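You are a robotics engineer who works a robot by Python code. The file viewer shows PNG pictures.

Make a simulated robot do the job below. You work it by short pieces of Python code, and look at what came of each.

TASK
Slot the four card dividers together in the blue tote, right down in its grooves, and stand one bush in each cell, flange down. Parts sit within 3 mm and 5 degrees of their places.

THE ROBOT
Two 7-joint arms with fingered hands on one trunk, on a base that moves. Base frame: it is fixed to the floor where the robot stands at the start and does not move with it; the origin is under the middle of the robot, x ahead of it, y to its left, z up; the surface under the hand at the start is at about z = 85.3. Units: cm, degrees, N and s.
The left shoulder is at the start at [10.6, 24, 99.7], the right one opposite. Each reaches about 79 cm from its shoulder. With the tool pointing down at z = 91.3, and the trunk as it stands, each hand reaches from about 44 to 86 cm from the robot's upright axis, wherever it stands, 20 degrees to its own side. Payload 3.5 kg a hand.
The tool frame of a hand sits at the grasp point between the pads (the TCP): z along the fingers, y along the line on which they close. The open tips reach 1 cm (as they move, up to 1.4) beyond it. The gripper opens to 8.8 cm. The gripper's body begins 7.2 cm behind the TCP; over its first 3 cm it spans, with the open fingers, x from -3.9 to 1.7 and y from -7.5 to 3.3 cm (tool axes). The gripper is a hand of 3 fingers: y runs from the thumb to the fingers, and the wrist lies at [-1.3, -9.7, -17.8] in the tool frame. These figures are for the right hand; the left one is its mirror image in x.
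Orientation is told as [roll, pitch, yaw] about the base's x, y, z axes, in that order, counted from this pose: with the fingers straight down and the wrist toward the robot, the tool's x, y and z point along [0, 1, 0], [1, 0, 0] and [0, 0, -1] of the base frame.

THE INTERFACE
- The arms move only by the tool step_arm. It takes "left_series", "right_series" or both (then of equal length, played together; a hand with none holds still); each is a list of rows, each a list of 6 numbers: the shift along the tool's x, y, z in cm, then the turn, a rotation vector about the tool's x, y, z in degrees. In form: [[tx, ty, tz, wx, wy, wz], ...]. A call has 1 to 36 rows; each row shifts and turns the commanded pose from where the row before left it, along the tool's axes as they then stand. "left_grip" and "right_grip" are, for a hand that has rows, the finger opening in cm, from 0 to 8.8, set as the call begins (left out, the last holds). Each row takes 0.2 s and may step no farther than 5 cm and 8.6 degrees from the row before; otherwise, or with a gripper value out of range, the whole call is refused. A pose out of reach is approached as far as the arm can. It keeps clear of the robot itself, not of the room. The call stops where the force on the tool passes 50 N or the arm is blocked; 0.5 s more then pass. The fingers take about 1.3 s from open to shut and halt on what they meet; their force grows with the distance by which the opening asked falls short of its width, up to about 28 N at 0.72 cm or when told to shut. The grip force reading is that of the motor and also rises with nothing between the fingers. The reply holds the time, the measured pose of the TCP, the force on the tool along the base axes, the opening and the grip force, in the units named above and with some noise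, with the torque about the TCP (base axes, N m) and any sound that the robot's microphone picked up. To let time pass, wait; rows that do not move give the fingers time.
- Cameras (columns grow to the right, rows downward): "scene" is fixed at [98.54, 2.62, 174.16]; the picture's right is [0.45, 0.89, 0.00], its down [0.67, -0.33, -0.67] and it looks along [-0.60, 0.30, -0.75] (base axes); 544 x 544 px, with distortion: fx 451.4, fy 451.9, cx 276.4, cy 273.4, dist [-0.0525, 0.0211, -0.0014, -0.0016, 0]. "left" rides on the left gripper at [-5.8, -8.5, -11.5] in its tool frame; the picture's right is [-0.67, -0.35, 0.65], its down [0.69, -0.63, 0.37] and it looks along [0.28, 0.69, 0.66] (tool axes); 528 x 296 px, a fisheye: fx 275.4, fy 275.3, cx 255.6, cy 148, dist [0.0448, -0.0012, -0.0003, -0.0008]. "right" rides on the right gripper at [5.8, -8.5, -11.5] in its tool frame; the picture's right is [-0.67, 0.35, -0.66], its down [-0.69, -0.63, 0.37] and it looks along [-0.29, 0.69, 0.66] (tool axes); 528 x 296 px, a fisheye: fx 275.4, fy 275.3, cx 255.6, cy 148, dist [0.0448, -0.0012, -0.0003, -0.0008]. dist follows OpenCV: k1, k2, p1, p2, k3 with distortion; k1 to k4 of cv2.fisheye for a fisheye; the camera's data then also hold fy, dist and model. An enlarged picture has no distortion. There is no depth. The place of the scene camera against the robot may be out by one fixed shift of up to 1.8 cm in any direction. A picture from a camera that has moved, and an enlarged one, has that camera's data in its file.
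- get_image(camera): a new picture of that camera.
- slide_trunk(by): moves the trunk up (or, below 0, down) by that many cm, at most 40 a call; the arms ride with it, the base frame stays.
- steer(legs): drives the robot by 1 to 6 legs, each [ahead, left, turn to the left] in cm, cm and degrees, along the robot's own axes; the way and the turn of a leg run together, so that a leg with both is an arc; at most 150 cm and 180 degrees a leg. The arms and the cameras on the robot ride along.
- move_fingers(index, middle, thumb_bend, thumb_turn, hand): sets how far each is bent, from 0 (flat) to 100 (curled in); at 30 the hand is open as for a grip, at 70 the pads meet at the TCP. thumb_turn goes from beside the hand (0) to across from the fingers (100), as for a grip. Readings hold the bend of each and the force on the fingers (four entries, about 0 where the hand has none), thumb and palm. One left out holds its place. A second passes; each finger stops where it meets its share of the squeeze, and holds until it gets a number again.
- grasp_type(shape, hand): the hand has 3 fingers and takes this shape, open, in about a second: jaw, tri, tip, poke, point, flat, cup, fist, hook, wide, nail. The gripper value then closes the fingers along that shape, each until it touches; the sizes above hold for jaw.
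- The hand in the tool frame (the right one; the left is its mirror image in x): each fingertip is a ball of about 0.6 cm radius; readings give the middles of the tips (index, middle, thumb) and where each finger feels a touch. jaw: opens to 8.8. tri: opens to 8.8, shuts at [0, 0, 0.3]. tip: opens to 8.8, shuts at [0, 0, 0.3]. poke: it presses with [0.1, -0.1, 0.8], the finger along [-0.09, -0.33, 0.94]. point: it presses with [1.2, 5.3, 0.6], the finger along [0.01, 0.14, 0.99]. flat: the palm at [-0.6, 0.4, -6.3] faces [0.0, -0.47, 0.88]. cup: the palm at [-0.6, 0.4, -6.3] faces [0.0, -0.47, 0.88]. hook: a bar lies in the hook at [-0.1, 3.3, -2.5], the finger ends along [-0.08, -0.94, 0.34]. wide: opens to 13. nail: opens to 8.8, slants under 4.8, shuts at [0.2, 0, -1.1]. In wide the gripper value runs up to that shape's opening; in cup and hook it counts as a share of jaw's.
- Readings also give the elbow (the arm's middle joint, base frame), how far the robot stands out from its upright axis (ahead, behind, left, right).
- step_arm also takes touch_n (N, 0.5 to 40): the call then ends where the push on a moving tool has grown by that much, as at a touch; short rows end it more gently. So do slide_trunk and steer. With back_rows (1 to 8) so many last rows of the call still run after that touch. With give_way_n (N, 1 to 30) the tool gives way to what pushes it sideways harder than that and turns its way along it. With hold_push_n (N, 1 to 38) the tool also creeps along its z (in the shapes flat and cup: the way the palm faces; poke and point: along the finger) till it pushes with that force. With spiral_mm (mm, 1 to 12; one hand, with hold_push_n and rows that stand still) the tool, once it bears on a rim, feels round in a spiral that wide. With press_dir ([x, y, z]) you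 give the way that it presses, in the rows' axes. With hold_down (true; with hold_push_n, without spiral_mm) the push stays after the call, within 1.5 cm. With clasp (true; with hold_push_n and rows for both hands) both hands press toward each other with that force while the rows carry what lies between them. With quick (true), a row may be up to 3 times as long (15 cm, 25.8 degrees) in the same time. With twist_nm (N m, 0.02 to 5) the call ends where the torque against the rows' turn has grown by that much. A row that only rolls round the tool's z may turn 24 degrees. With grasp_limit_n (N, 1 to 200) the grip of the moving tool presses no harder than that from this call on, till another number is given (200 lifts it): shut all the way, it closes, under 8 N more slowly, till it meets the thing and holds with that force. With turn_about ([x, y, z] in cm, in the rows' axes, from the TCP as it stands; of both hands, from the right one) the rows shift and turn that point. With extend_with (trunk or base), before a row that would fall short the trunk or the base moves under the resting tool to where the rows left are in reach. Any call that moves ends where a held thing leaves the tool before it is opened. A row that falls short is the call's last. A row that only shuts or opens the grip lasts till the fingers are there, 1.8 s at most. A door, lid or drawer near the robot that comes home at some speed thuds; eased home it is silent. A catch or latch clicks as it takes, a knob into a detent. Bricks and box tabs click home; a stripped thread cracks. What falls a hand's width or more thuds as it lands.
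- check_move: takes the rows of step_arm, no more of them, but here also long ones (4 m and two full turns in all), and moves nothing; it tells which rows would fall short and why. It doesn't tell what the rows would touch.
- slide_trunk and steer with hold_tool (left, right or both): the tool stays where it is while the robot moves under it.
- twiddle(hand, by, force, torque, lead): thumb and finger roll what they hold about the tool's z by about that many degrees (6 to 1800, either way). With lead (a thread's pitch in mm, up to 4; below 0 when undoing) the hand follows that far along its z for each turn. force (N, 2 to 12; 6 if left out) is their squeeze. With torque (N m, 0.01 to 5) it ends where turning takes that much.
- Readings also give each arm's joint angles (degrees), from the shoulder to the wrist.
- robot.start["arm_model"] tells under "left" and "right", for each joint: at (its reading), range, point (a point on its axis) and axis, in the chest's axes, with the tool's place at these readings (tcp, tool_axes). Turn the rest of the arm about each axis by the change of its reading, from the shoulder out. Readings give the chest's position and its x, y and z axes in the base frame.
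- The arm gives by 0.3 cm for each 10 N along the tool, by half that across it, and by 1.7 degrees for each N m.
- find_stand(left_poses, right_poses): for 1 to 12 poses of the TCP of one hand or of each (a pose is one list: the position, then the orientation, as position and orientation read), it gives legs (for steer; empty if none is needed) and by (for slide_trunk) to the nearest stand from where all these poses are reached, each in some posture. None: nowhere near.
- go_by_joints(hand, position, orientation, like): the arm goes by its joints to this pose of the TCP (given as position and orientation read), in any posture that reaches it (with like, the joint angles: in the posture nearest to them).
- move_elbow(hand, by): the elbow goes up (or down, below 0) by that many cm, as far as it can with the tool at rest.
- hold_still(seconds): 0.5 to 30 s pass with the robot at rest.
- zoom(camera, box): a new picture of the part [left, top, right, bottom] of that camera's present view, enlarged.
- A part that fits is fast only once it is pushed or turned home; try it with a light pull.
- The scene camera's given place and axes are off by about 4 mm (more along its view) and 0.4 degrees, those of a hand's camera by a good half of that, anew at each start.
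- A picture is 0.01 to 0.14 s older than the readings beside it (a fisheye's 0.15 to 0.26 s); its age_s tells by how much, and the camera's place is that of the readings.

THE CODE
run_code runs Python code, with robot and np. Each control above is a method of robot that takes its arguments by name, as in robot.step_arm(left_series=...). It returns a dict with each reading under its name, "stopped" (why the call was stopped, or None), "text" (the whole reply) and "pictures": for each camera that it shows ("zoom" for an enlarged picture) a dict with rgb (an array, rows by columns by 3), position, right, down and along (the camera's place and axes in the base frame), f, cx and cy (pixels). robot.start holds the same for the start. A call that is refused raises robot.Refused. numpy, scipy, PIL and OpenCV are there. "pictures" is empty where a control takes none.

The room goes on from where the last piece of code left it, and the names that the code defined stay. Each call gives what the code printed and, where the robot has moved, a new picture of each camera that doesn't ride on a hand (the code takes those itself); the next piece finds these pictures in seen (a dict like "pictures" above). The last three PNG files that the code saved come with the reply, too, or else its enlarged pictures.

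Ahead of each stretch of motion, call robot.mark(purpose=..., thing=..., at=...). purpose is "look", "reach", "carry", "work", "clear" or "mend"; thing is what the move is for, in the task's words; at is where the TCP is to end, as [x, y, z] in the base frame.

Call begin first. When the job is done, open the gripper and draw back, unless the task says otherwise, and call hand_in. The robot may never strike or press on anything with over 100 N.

Request:
begin()

```text
The code runs in /workdir/runs/start0.
time: 0.0
left_position: [38.54, 40.89, 114.97]
left_orientation: [0.0, 0.0, 0.0]
left_contact_force: [-0.2, 0.2, 0.0]
left_wrist_torque: [-0.01, 0.0, 0.02]
left_grip_width: 8.77
left_gripper_force: 0.0
left_shape: jaw
left_bend: [30.0, 30.0, 30.0, 97.0]
left_finger forces: [0.1, 0.0, 0.0, 0.1, 0.1, 0.1]
left_fingertips: [[-0.57, 4.83, 0.19], [0.88, 5.04, 0.35], [0.02, -5.01, 0.13]]
left_joint angles: [0.6, 106.0, 78.4, 101.0, 158.2, -141.0, 83.1]
left_elbow: [14.71, 52.22, 109.93]
right_position: [47.27, 5.36, 117.23]
right_orientation: [0.0, 0.2, 0.1]
right_contact_force: [-0.5, -0.2, -0.5]
right_wrist_torque: [0.03, 0.04, -0.01]
right_grip_width: 8.75
right_gripper_force: 0.0
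right_shape: jaw
right_bend: [30.0, 30.0, 30.0, 97.0]
right_finger forces: [0.0, 0.0, 0.0, 0.0, 0.0, 0.0]
right_fingertips: [[0.49, 4.92, 0.19], [-0.9, 4.95, 0.36], [-0.03, -5.03, 0.09]]
right_joint angles: [163.1, 39.0, -89.1, 80.0, -107.6, 110.8, -141.7]
right_elbow: [29.64, -23.04, 127.97]
trunk travel left (down, up): [-10.0, 35.5]
robot x, y, heading: [-0.02, 0.28, 0.1]
stands out: [53.7, 24.1, 58.8, 29.6]
chest position: [7.12, 0.16, 100.95]
chest axes: [[0.9451, -0.0006, -0.3269], [0.0, 1.0, -0.0017], [0.3269, 0.0016, 0.9451]]
at 0 s; pictures: scene
```

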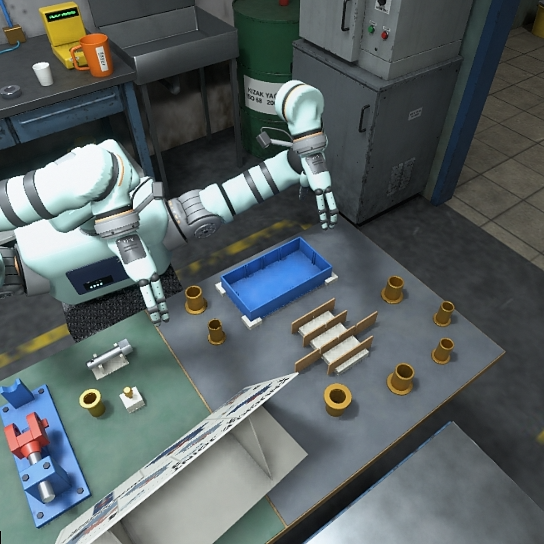

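```python
from PIL import Image
import cv2, json
print(robot.start.keys())
print(robot.start['arm_model'])
def save(p,name,scale=1):
    im=Image.fromarray(p['rgb'].astype(np.uint8))
    if scale!=1: im=im.resize((int(im.width*scale),int(im.height*scale)),Image.LANCZOS)
    im.save(name)
z=robot.zoom(camera='scene',box=[205,215,355,345]); print(z['text']); print({k:(v if k!='rgb' else v.shape) for k,v in z['pictures']['zoom'].items()})
Z1=z['pictures']['zoom']; save(Z1,'z1.png')
z=robot.zoom(camera='scene',box=[280,280,390,390]); Z2=z['pictures']['zoom']; save(Z2,'z2.png')
z=robot.zoom(camera='scene',box=[170,200,480,450]); Z3=z['pictures']['zoom']; save(Z3,'z3.png')
```

```text
dict_keys(['stopped', 'text', 'time', 'left_position', 'left_orientation', 'left_contact_force', 'left_wrist_torque', 'left_grip_width', 'left_gripper_force', 'left_shape', 'left_bend', 'left_finger forces', 'left_fingertips', 'left_joint angles', 'left_elbow', 'right_position', 'right_orientation', 'right_contact_force', 'right_wrist_torque', 'right_grip_width', 'right_gripper_force', 'right_shape', 'right_bend', 'right_finger forces', 'right_fingertips', 'right_joint angles', 'right_elbow', 'trunk travel left (down, up)', 'robot x, y, heading', 'stands out', 'chest position', 'chest axes', 'pictures', 'arm_model'])
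{'left': {'at': [0.58, 106.03, 78.39, 101.01, 158.21, -140.96, 83.08], 'range': [[-66.0, 170.0], [-23.0, 147.0], [-147.0, 147.0], [2.0, 144.0], [-164.0, 164.0], [-164.0, 164.0], [-172.0, 172.0]], 'point': [[3.61, 17.13, 0.06], [3.62, 23.87, 0.07], [3.61, 32.55, 2.58], [4.13, 52.01, 11.16], [5.92, 50.46, 20.45], [9.51, 41.7, 37.43], [14.09, 41.71, 34.37]], 'axis': [[0.0016, -0.9549, -0.2971], [0.9999, -0.0024, 0.0132], [0.0013, -0.9607, -0.2776], [0.9821, 0.0535, -0.1804], [-0.1849, 0.4508, -0.8733], [-0.8933, -0.104, -0.4373], [-0.8316, -0.0022, 0.5554]], 'slides': [False, False, False, False, False, False, False], 'tcp': [24.52, 40.48, 23.83], 'tool_axes': [[-0.0009, 1.0, 0.0026], [0.944, 0.0, 0.3298], [0.3298, 0.0027, -0.944]]}, 'right': {'at': [163.11, 39.02, -89.11, 80.0, -107.58, 110.77, -141.72], 'range': [[-66.0, 170.0], [-23.0, 147.0], [-147.0, 147.0], [2.0, 144.0], [-164.0, 164.0], [-164.0, 164.0], [-172.0, 172.0]], 'point': [[3.62, -17.47, 0.0], [4.19, -23.06, 3.72], [6.6, -23.92, 12.39], [12.48, -23.03, 32.81], [14.45, -15.0, 37.68], [17.11, 3.7, 42.29], [21.68, 3.71, 39.23]], 'axis': [[-0.0005, -0.9558, 0.294], [0.9579, -0.0849, -0.2743], [0.2664, -0.0941, 0.9593], [-0.9594, 0.0695, 0.2732], [0.1372, 0.9617, 0.2373], [0.1162, 0.6817, -0.7223], [0.8308, 0.0024, -0.5565]], 'slides': [False, False, False, False, False, False, False], 'tcp': [32.11, 5.02, 28.68], 'tool_axes': [[-0.0013, 1.0, 0.0025], [0.9445, 0.0004, 0.3286], [0.3286, 0.0028, -0.9445]]}}
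3.61 times; it has an f, cx and cy of its own
{'position': array([ 98.54,   2.62, 174.16]), 'right': array([0.4487, 0.8937, 0.    ]), 'down': array([ 0.666 , -0.3344, -0.6667]), 'along': array([-0.5958,  0.2992, -0.7453]), 'f': 1631.8, 'cx': 258.5, 'cy': 247.7, 'age_s': 0.016, 'rgb': (544, 544, 3)}
at 0 s; pictures: z1.png, z2.png, z3.png
```

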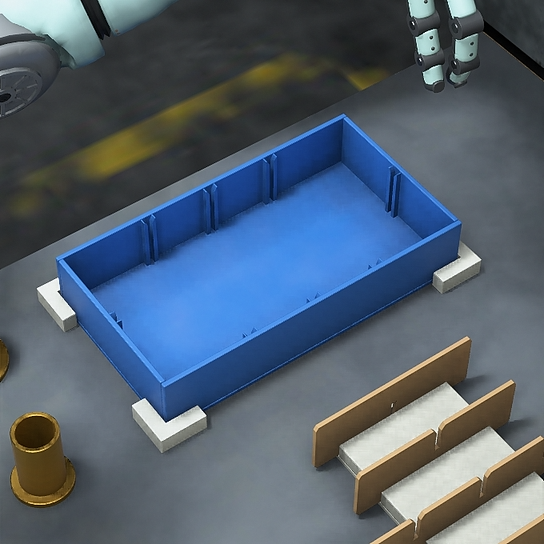

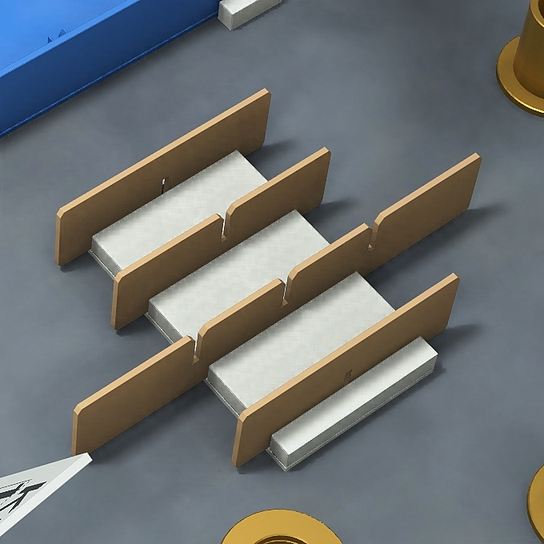

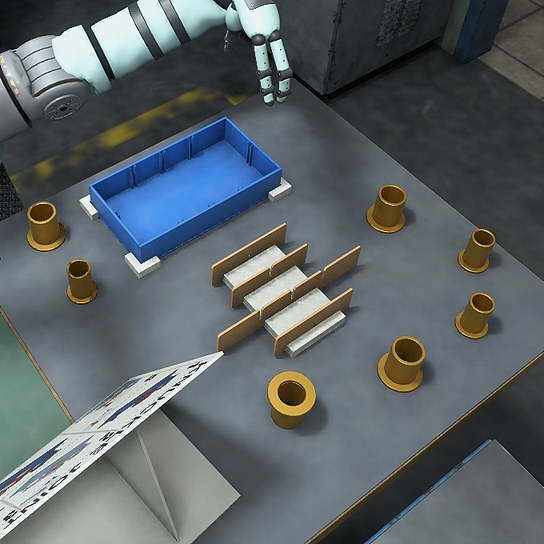

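```python
L0=robot.get_image(camera='left')['pictures']['left']; R0=robot.get_image(camera='right')['pictures']['right']
print({k:(v if k!='rgb' else v.shape) for k,v in L0.items()})
print({k:(v if k!='rgb' else v.shape) for k,v in R0.items()})
save(L0,'l.png',2); save(R0,'r.png',2)
z=robot.zoom(camera='scene',box=[0,280,260,540]); Z4=z['pictures']['zoom']; save(Z4,'z4.png',1.5)
S0=robot.start['pictures']['scene']
print({k:(v if k!='rgb' else v.shape) for k,v in S0.items()})
```

```text
{'position': array([ 30.05,  35.04, 126.53]), 'right': array([-0.3479, -0.6701, -0.6557]), 'down': array([-0.6304,  0.6849, -0.3654]), 'along': array([ 0.694 ,  0.2863, -0.6607]), 'f': 275.4, 'cx': 255.6, 'cy': 148.0, 'fy': 275.3, 'dist': array([ 0.0448, -0.0012, -0.0003, -0.0008]), 'model': 'fisheye', 'age_s': 0.183, 'rgb': (296, 528, 3)}
{'position': array([ 38.84,  11.21, 128.73]), 'right': array([ 0.35  , -0.6697,  0.655 ]), 'down': array([-0.6307, -0.6854, -0.3638]), 'along': array([ 0.6926, -0.2859, -0.6622]), 'f': 275.4, 'cx': 255.6, 'cy': 148.0, 'fy': 275.3, 'dist': array([ 0.0448, -0.0012, -0.0003, -0.0008]), 'model': 'fisheye', 'age_s': 0.239, 'rgb': (296, 528, 3)}
{'position': array([ 98.54,   2.62, 174.16]), 'right': array([0.4487, 0.8937, 0.    ]), 'down': array([ 0.666 , -0.3344, -0.6667]), 'along': array([-0.5958,  0.2992, -0.7453]), 'f': 451.4, 'cx': 276.4, 'cy': 273.4, 'fy': 451.9, 'dist': array([-0.0525,  0.0211, -0.0014, -0.0016,  0.    ]), 'model': 'radial', 'age_s': 0.016, 'rgb': (544, 544, 3)}
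at 0 s; pictures: l.png, r.png, z4.png
```

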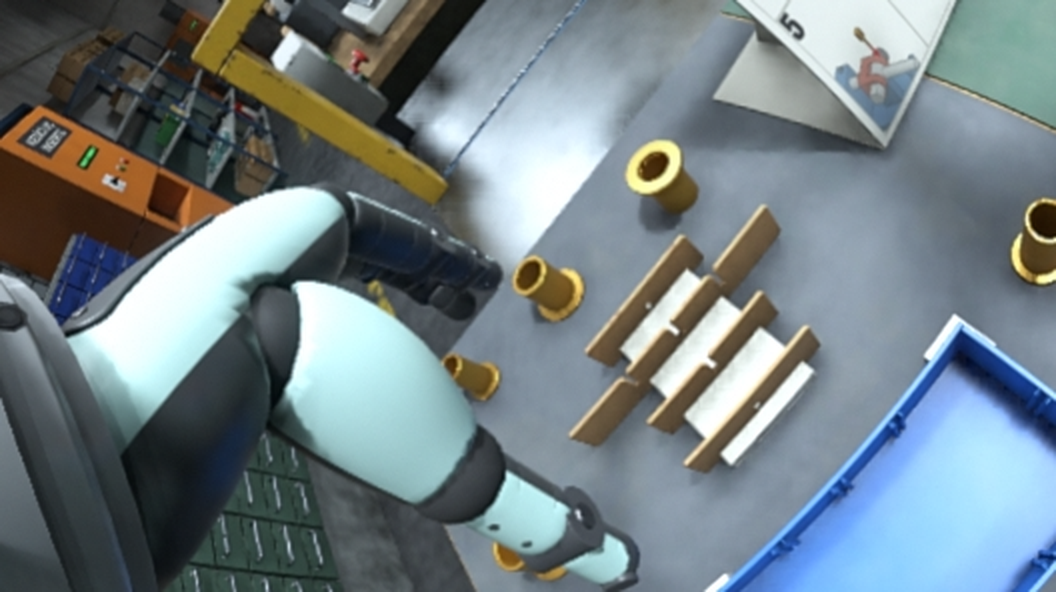

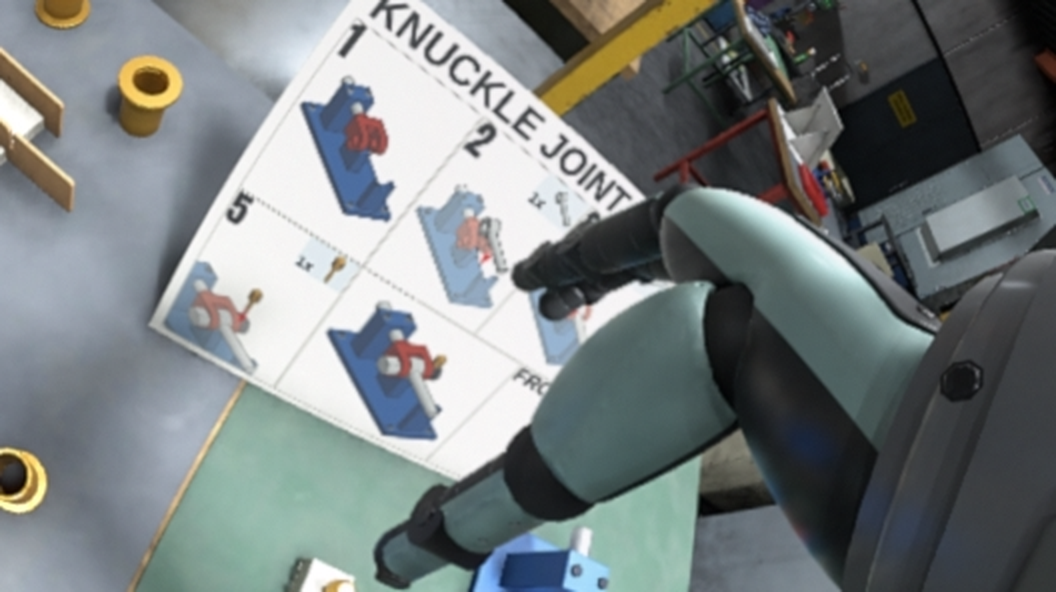

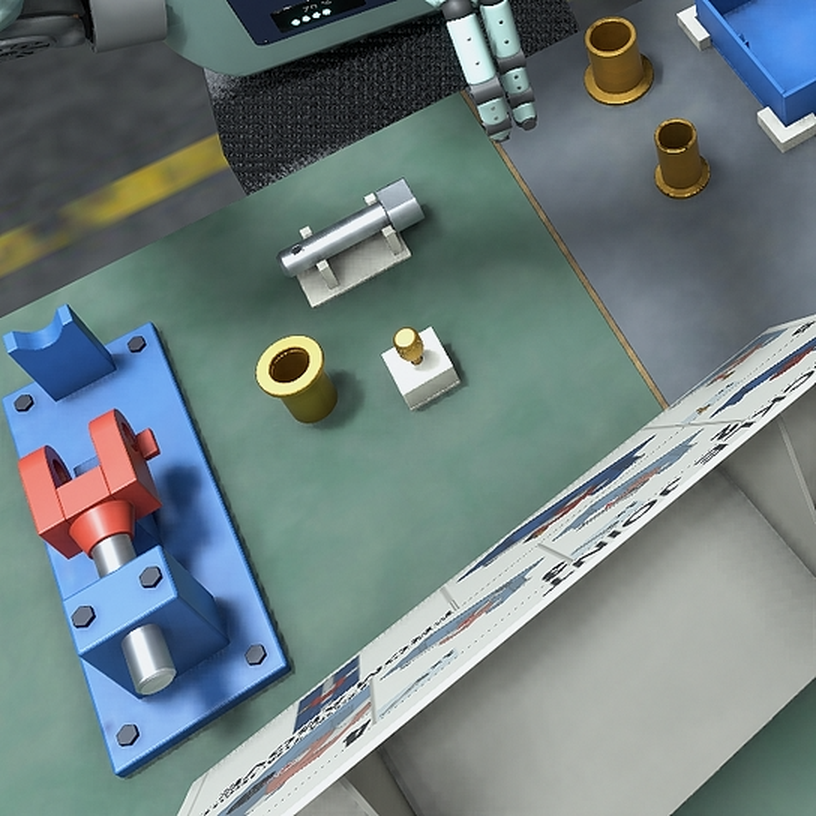

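```python
z=robot.zoom(camera='right',box=[140,40,360,260]); ZR=z['pictures']['zoom']; save(ZR,'zr.png',1.6); print(z['text'],ZR['rgb'].shape)
z=robot.zoom(camera='scene',box=[60,360,160,460]); Z5=z['pictures']['zoom']; save(Z5,'z5.png')
z=robot.zoom(camera='scene',box=[300,340,420,460]); Z6=z['pictures']['zoom']; save(Z6,'z6.png')
```

```text
2.16 times; it has an f, cx and cy of its own (528, 528, 3)
at 0 s; pictures: zr.png, z5.png, z6.png
```

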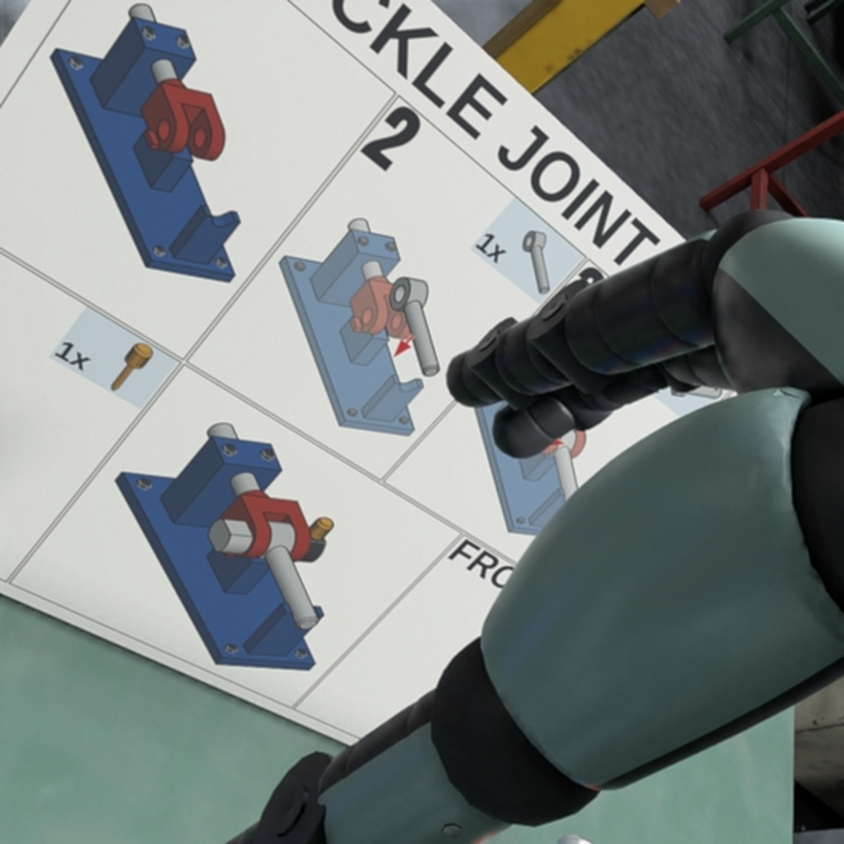

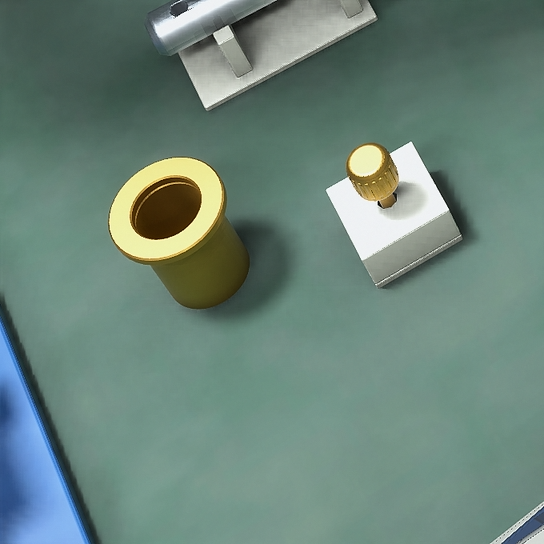

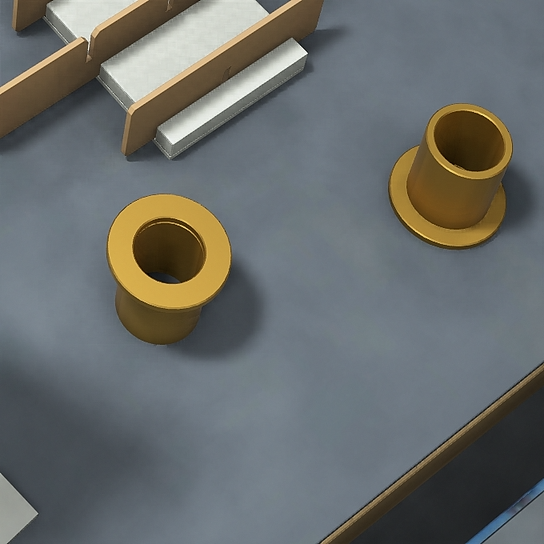

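```python
from scipy.spatial.transform import Rotation as Rot
from scipy.optimize import least_squares
np.set_printoptions(precision=2,suppress=True,linewidth=160)
def camR(p): return np.array([p['right'],p['down'],p['along']],float)
def proj(p,X):
    X=np.atleast_2d(np.array(X,float)); c=(X-p['position'])@camR(p).T
    x=c[:,0]/c[:,2]; y=c[:,1]/c[:,2]; m=p.get('model'); fy=p.get('fy',p['f'])
    if m=='fisheye':
        r=np.hypot(c[:,0],c[:,1]); th=np.arctan2(r,c[:,2]); k=p['dist']
        td=th*(1+k[0]*th**2+k[1]*th**4+k[2]*th**6+k[3]*th**8); x=c[:,0]/np.maximum(r,1e-9)*td; y=c[:,1]/np.maximum(r,1e-9)*td
    elif m=='radial':
        k1,k2,p1,p2,k3=p['dist']; r2=x*x+y*y; d=1+k1*r2+k2*r2**2+k3*r2**3
        x,y=x*d+2*p1*x*y+p2*(r2+2*x*x), y*d+p1*(r2+2*y*y)+2*p2*x*y
    return np.stack([p['f']*x+p['cx'],fy*y+p['cy']],1)
def ray(p,uv):
    uv=np.atleast_2d(np.array(uv,float)); m=p.get('model'); fy=p.get('fy',p['f'])
    K=np.array([[p['f'],0,p['cx']],[0,fy,p['cy']],[0,0,1.]])
    if m=='fisheye': n=cv2.fisheye.undistortPoints(uv[:,None,:],K,np.array(p['dist'],float))[:,0]
    elif m=='radial': n=cv2.undistortPoints(uv[:,None,:],K,np.array(p['dist'],float))[:,0]
    else: n=np.stack([(uv[:,0]-p['cx'])/p['f'],(uv[:,1]-p['cy'])/fy],1)
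    d=np.c_[n,np.ones(len(n))]@camR(p); return d/np.linalg.norm(d,axis=1)[:,None]
def onz(p,uv,z):
    d=ray(p,uv); t=(z-p['position'][2])/d[:,2]; return p['position']+d*t[:,None]
def tri(obs):
    A=np.zeros((3,3)); b=np.zeros(3)
    for p,uv in obs:
        d=ray(p,uv)[0]; M=np.eye(3)-np.outer(d,d); A+=M; b+=M@p['position']
    X=np.linalg.solve(A,b)
    return X,[np.linalg.norm((np.eye(3)-np.outer(ray(p,uv)[0],ray(p,uv)[0]))@(X-p['position'])) for p,uv in obs]
def zoom(cam,box,name=None,scale=1):
    z=robot.zoom(camera=cam,box=[int(round(b)) for b in box])['pictures']['zoom']
    if name: save(z,name,scale)
    return z
ZT=3
print(onz(S0,[[195,306],[215,338],[393,297],[443,319],[441,355],[400,385],[338,410],[96,410]],85.3))
print(onz(Z1,[[57,259],[343,115],[462,222],[162,384]],90.3))
print(onz(Z1,[[162,420],[458,258]],85.3))
ZL1=zoom('left',[270,90,420,240],'a.png',1.8)
ZL2=zoom('left',[350,118,528,296],'b.png',1.8)
print({k:(v if k!='rgb' else v.shape) for k,v in ZL1.items()})
```

```text
[[ 28.14  15.35  85.3 ]
 [ 39.2   16.31  85.3 ]
 [ 47.95  61.11  85.3 ]
 [ 59.13  67.96  85.3 ]
 [ 66.89  60.78  85.3 ]
 [ 68.73  47.74  85.3 ]
 [ 67.5   32.64  85.3 ]
 [ 44.9  -12.75  85.3 ]]
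[[26.23 23.48 90.3 ]
 [22.49 47.84 90.3 ]
 [35.73 50.09 90.3 ]
 [39.21 25.49 90.3 ]]
[[38.41 25.61 85.3 ]
 [34.91 50.8  85.3 ]]
{'position': array([ 30.05,  35.04, 126.53]), 'right': array([-0.35, -0.67, -0.66]), 'down': array([-0.63,  0.68, -0.37]), 'along': array([ 0.69,  0.29, -0.66]), 'f': 824.8, 'cx': -43.3, 'cy': 202.5, 'age_s': 0.183, 'rgb': (528, 528, 3)}
at 0 s; pictures: a.png, b.png
```

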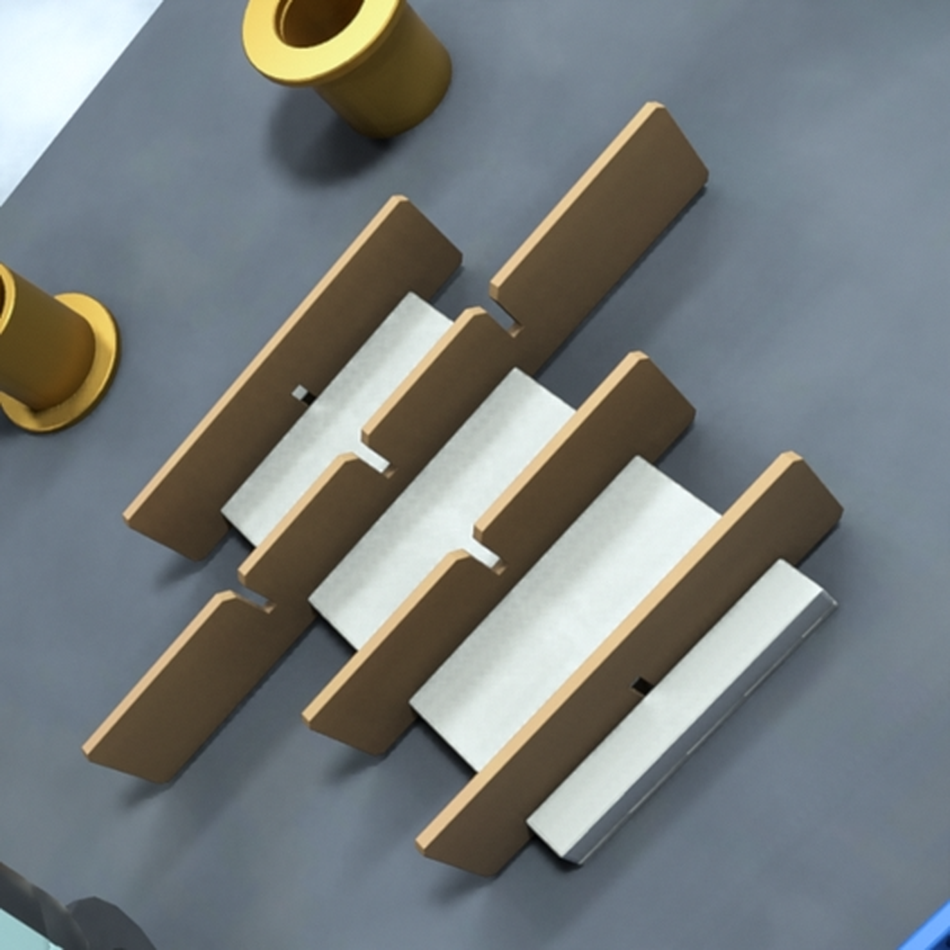

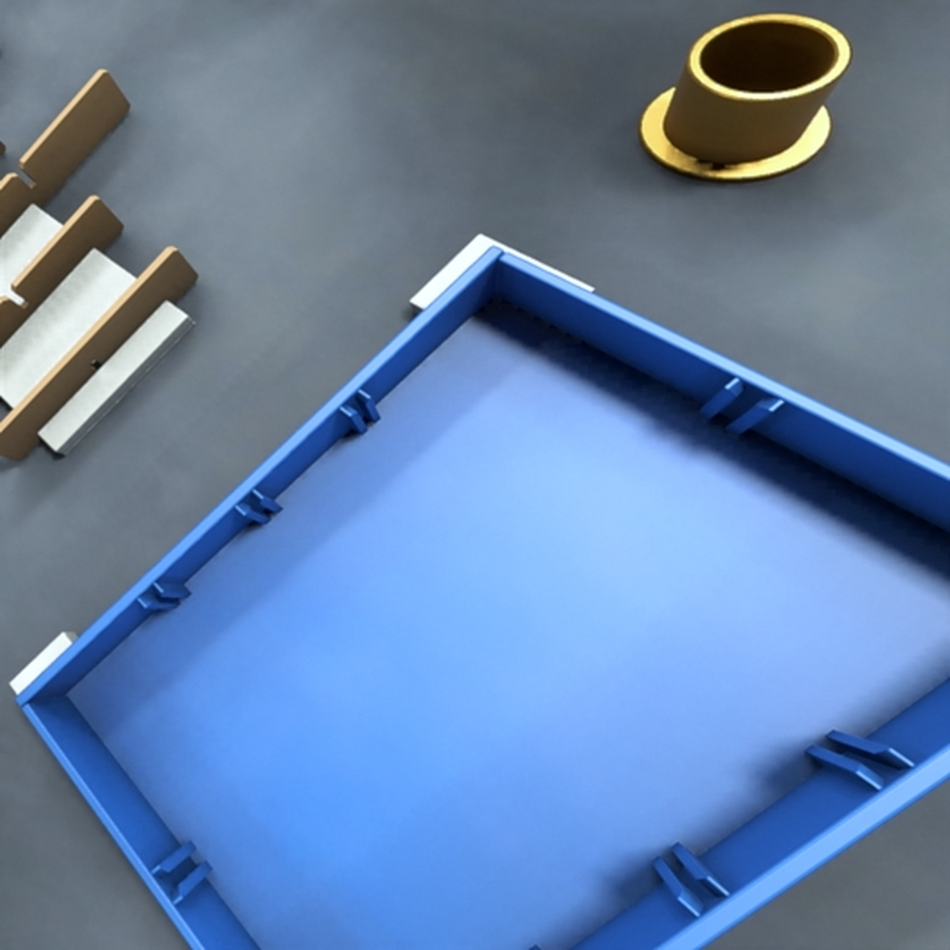

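```python
pairs=[((60,210),(793,455)),((266,90),(420,845)),((117,275),(640,355)),((327,148),(307,715)),((78,404),(655,105)),((476,154),(87,750)),((243,411),(398,198)),((454,274),(127,518))]
for a,b in pairs:
    X,e=tri([(Z2,a),(ZL1,np.array(b)/1.8)]); print(X,np.round(e,2))
for a,b in [((162,384),(499,250)),((461,222),(22,700))]:
    X,e=tri([(Z1,a),(ZL2,np.array(b)/1.8)]); print(X,np.round(e,2))
A1=zoom('scene',[212,262,272,322],'a.png',1.7)
A2=zoom('scene',[280,230,340,290],'b.png',1.7)
A3=zoom('scene',[240,235,300,295],'c.png',1.7)
```

```text
[45.88 32.94 89.29] [0.18 0.18]
[44.02 45.63 89.14] [0.02 0.02]
[50.31 33.57 89.34] [0.15 0.15]
[48.51 46.2  89.35] [0.04 0.04]
[55.53 28.65 89.58] [0.22 0.22]
[52.05 52.44 89.43] [0.05 0.05]
[59.14 34.94 89.66] [0.14 0.14]
[57.31 47.46 89.5 ] [0. 0.]
[38.38 25.54 89.34] [0.25 0.25]
[34.69 50.75 88.94] [0.04 0.04]
at 0 s; pictures: a.png, b.png, c.png
```

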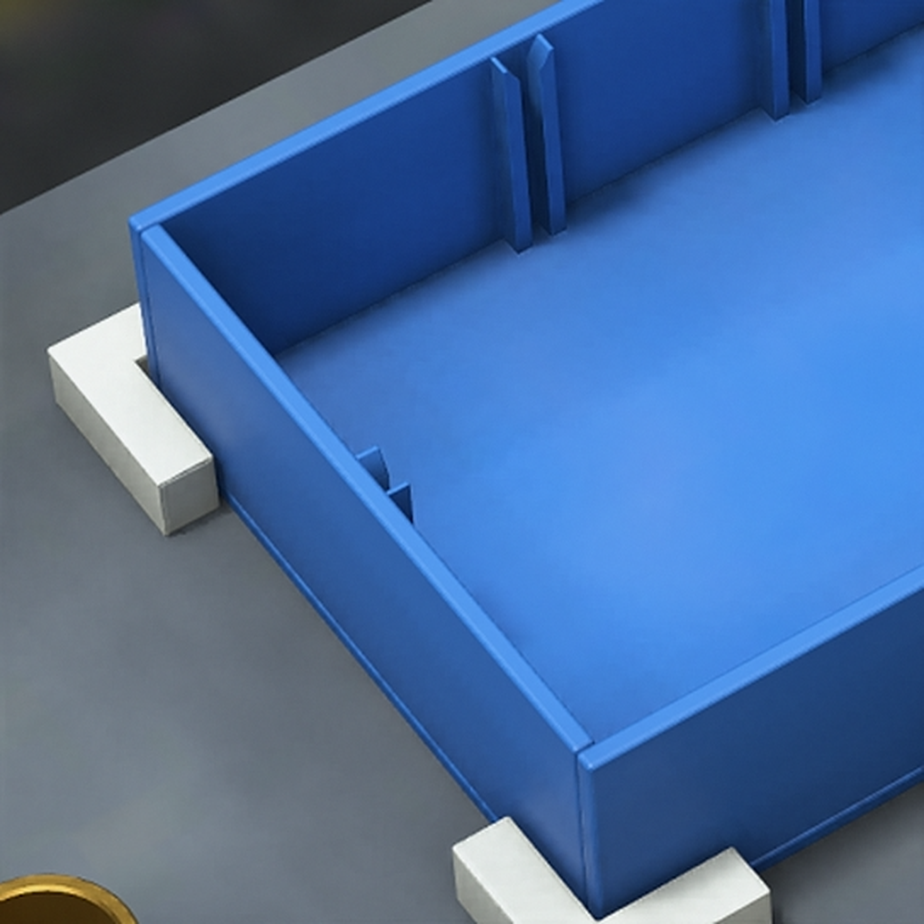

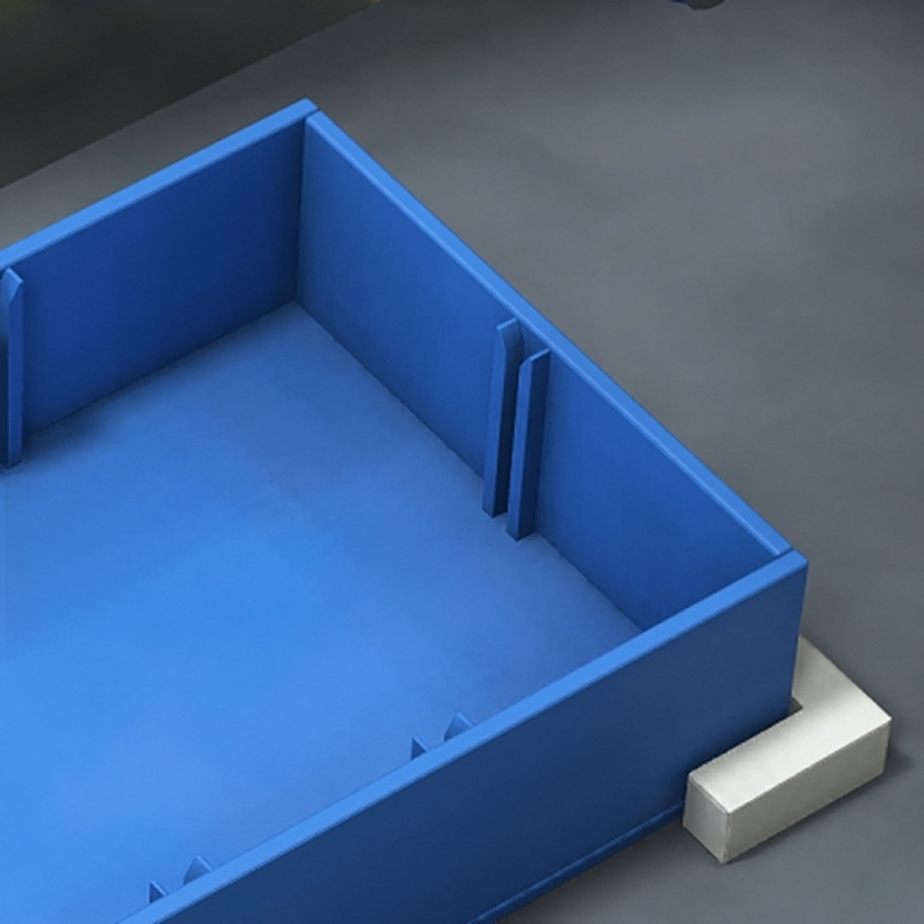

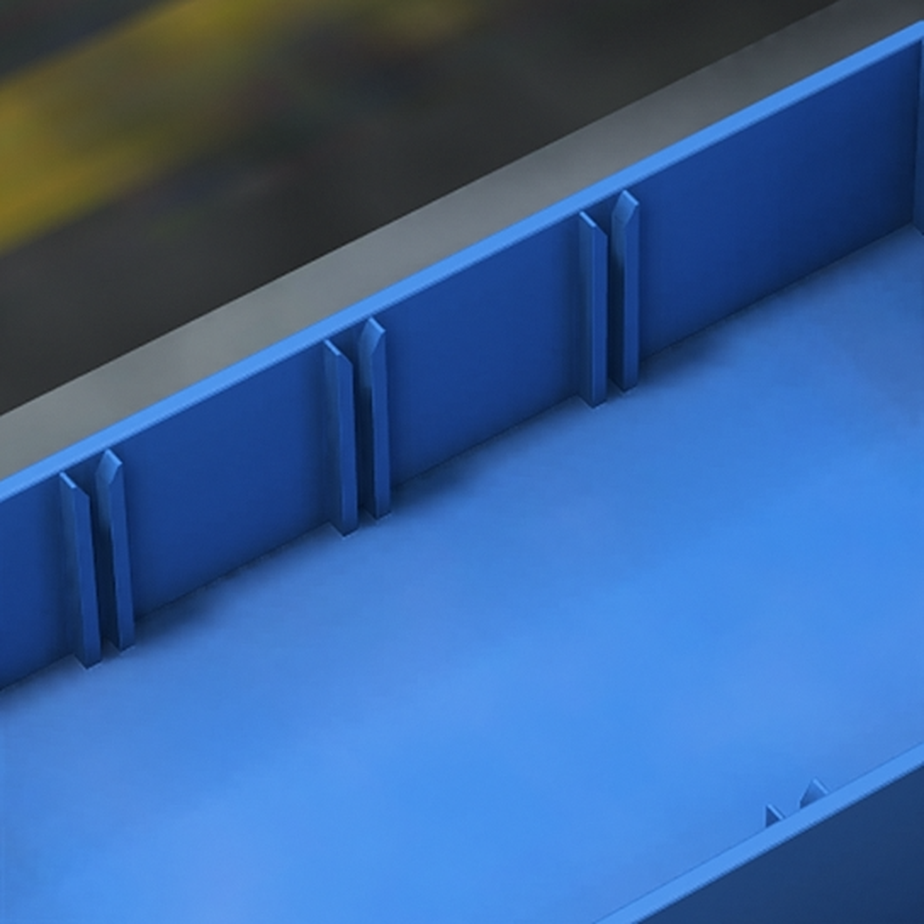

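```python
B1=zoom('left',[440,150,528,238],'a.png',1.8)
B2=zoom('left',[355,208,443,296],'b.png',1.8)
B3=zoom('left',[440,208,528,296],'c.png',1.8)
```

```text
at 0 s; pictures: a.png, b.png, c.png
```

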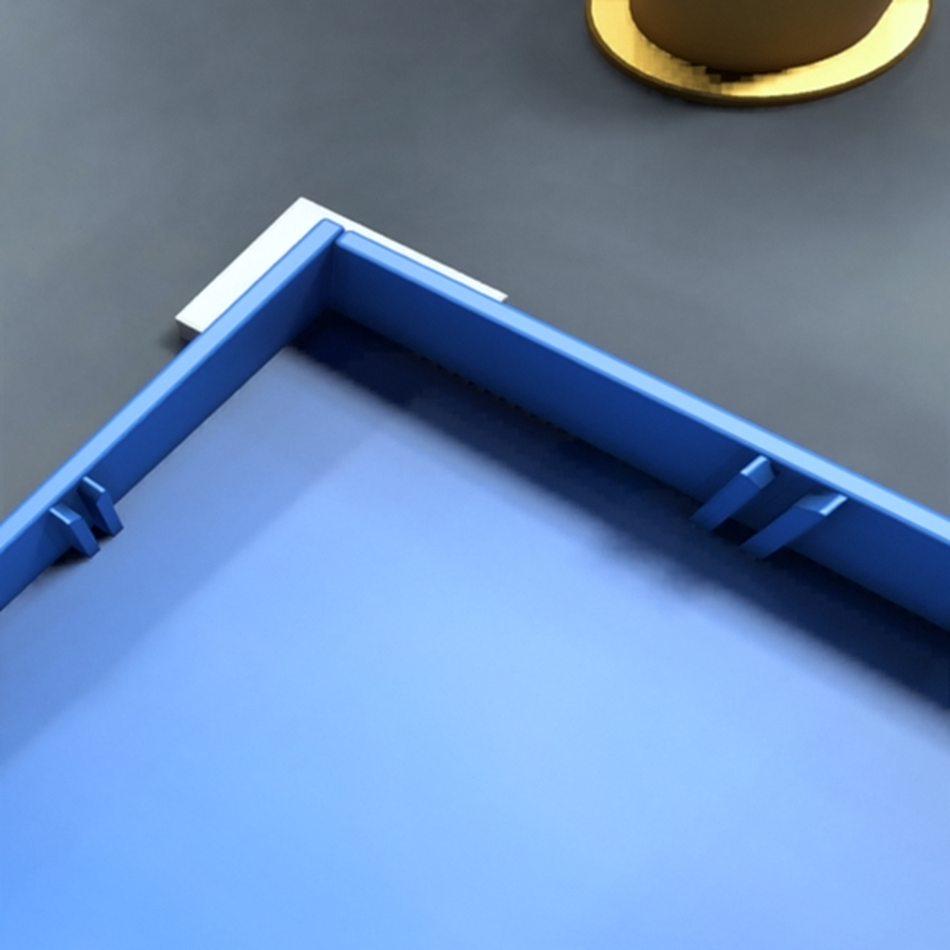

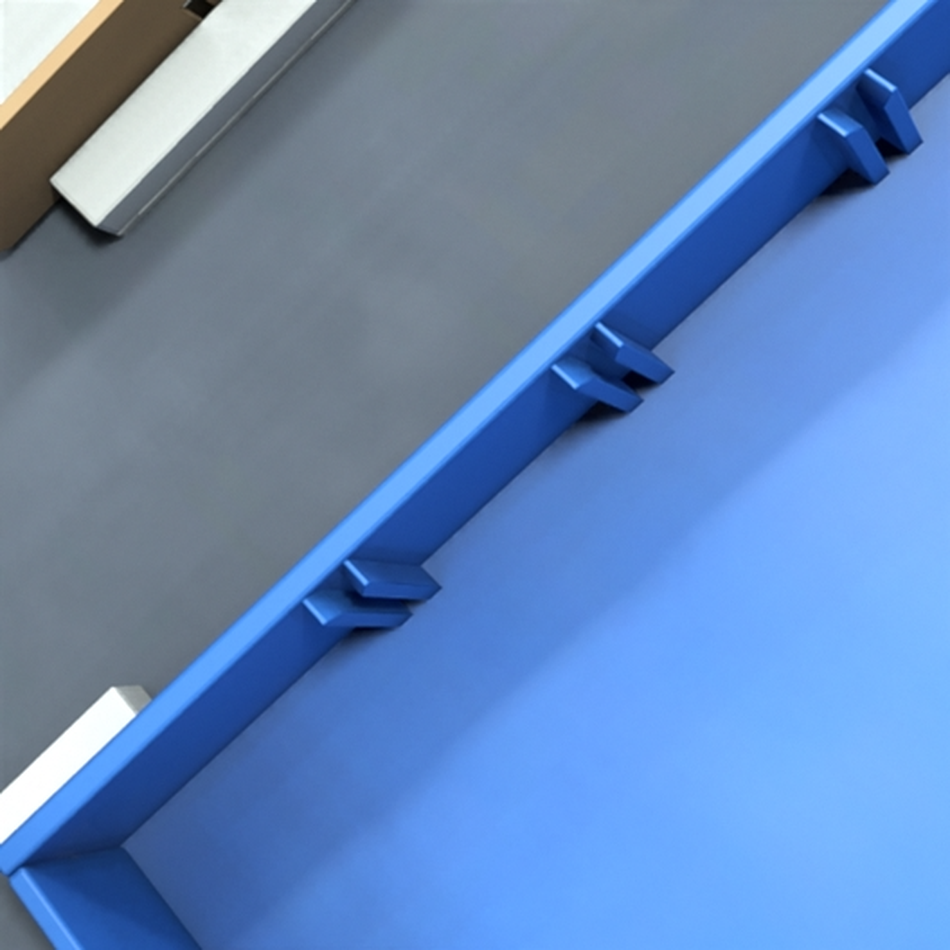

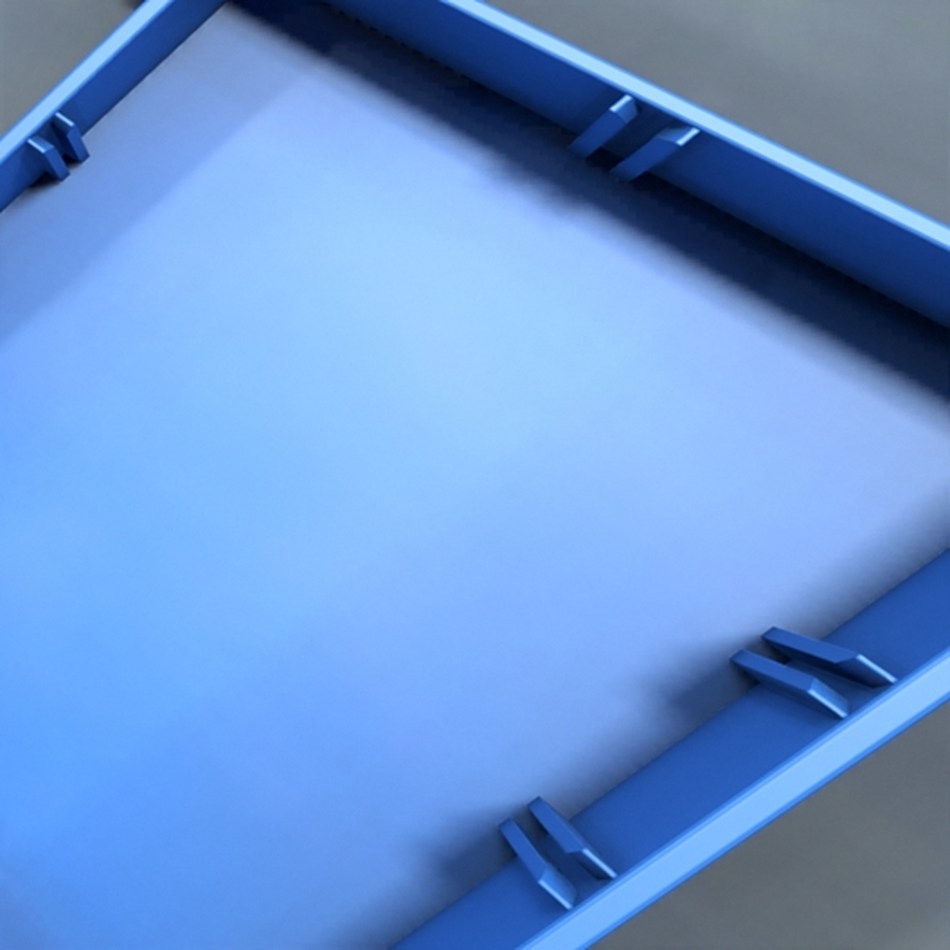

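```python
C1=zoom('scene',[286,292,352,358],'a.png',1.7)
C2=zoom('scene',[288,322,354,388],'b.png',1.7)
C3=zoom('scene',[322,302,388,368],'c.png',1.7)
```

```text
at 0 s; pictures: a.png, b.png, c.png
```

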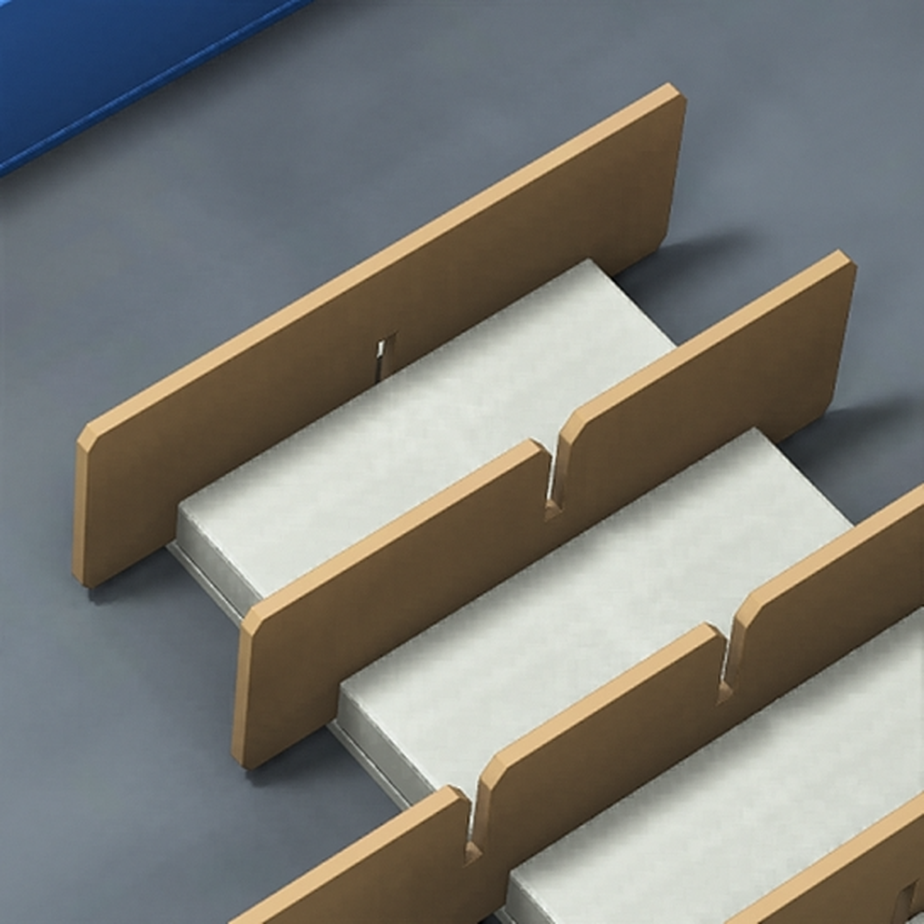

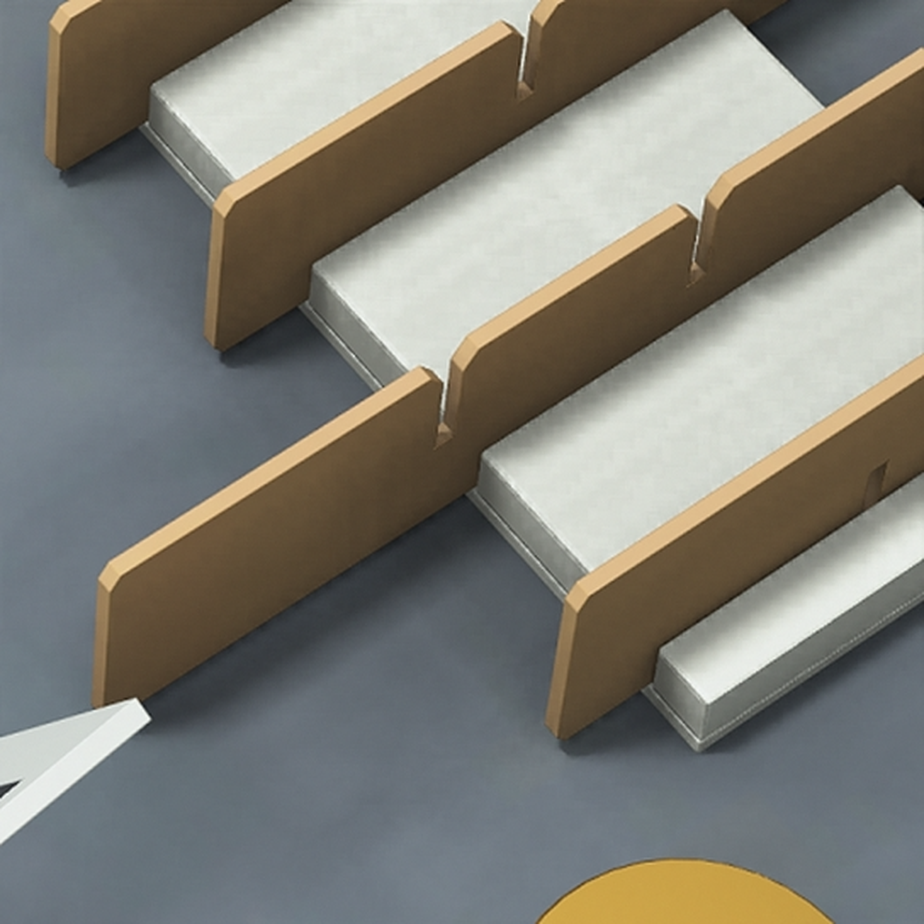

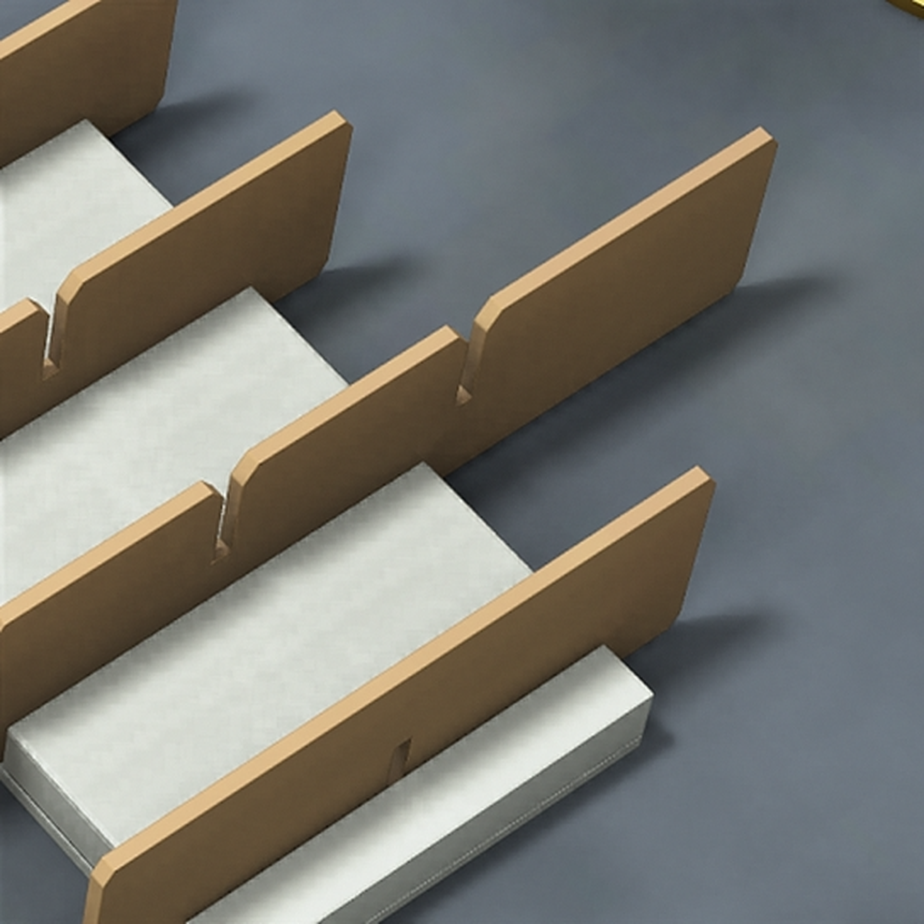

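```python
E1=zoom('left',[322,96,410,184],'a.png',1.8)
E2=zoom('left',[278,156,366,244],'b.png',1.8)
E3=zoom('right',[0,0,110,110],'c.png',1.8)
```

```text
at 0 s; pictures: a.png, b.png, c.png
```

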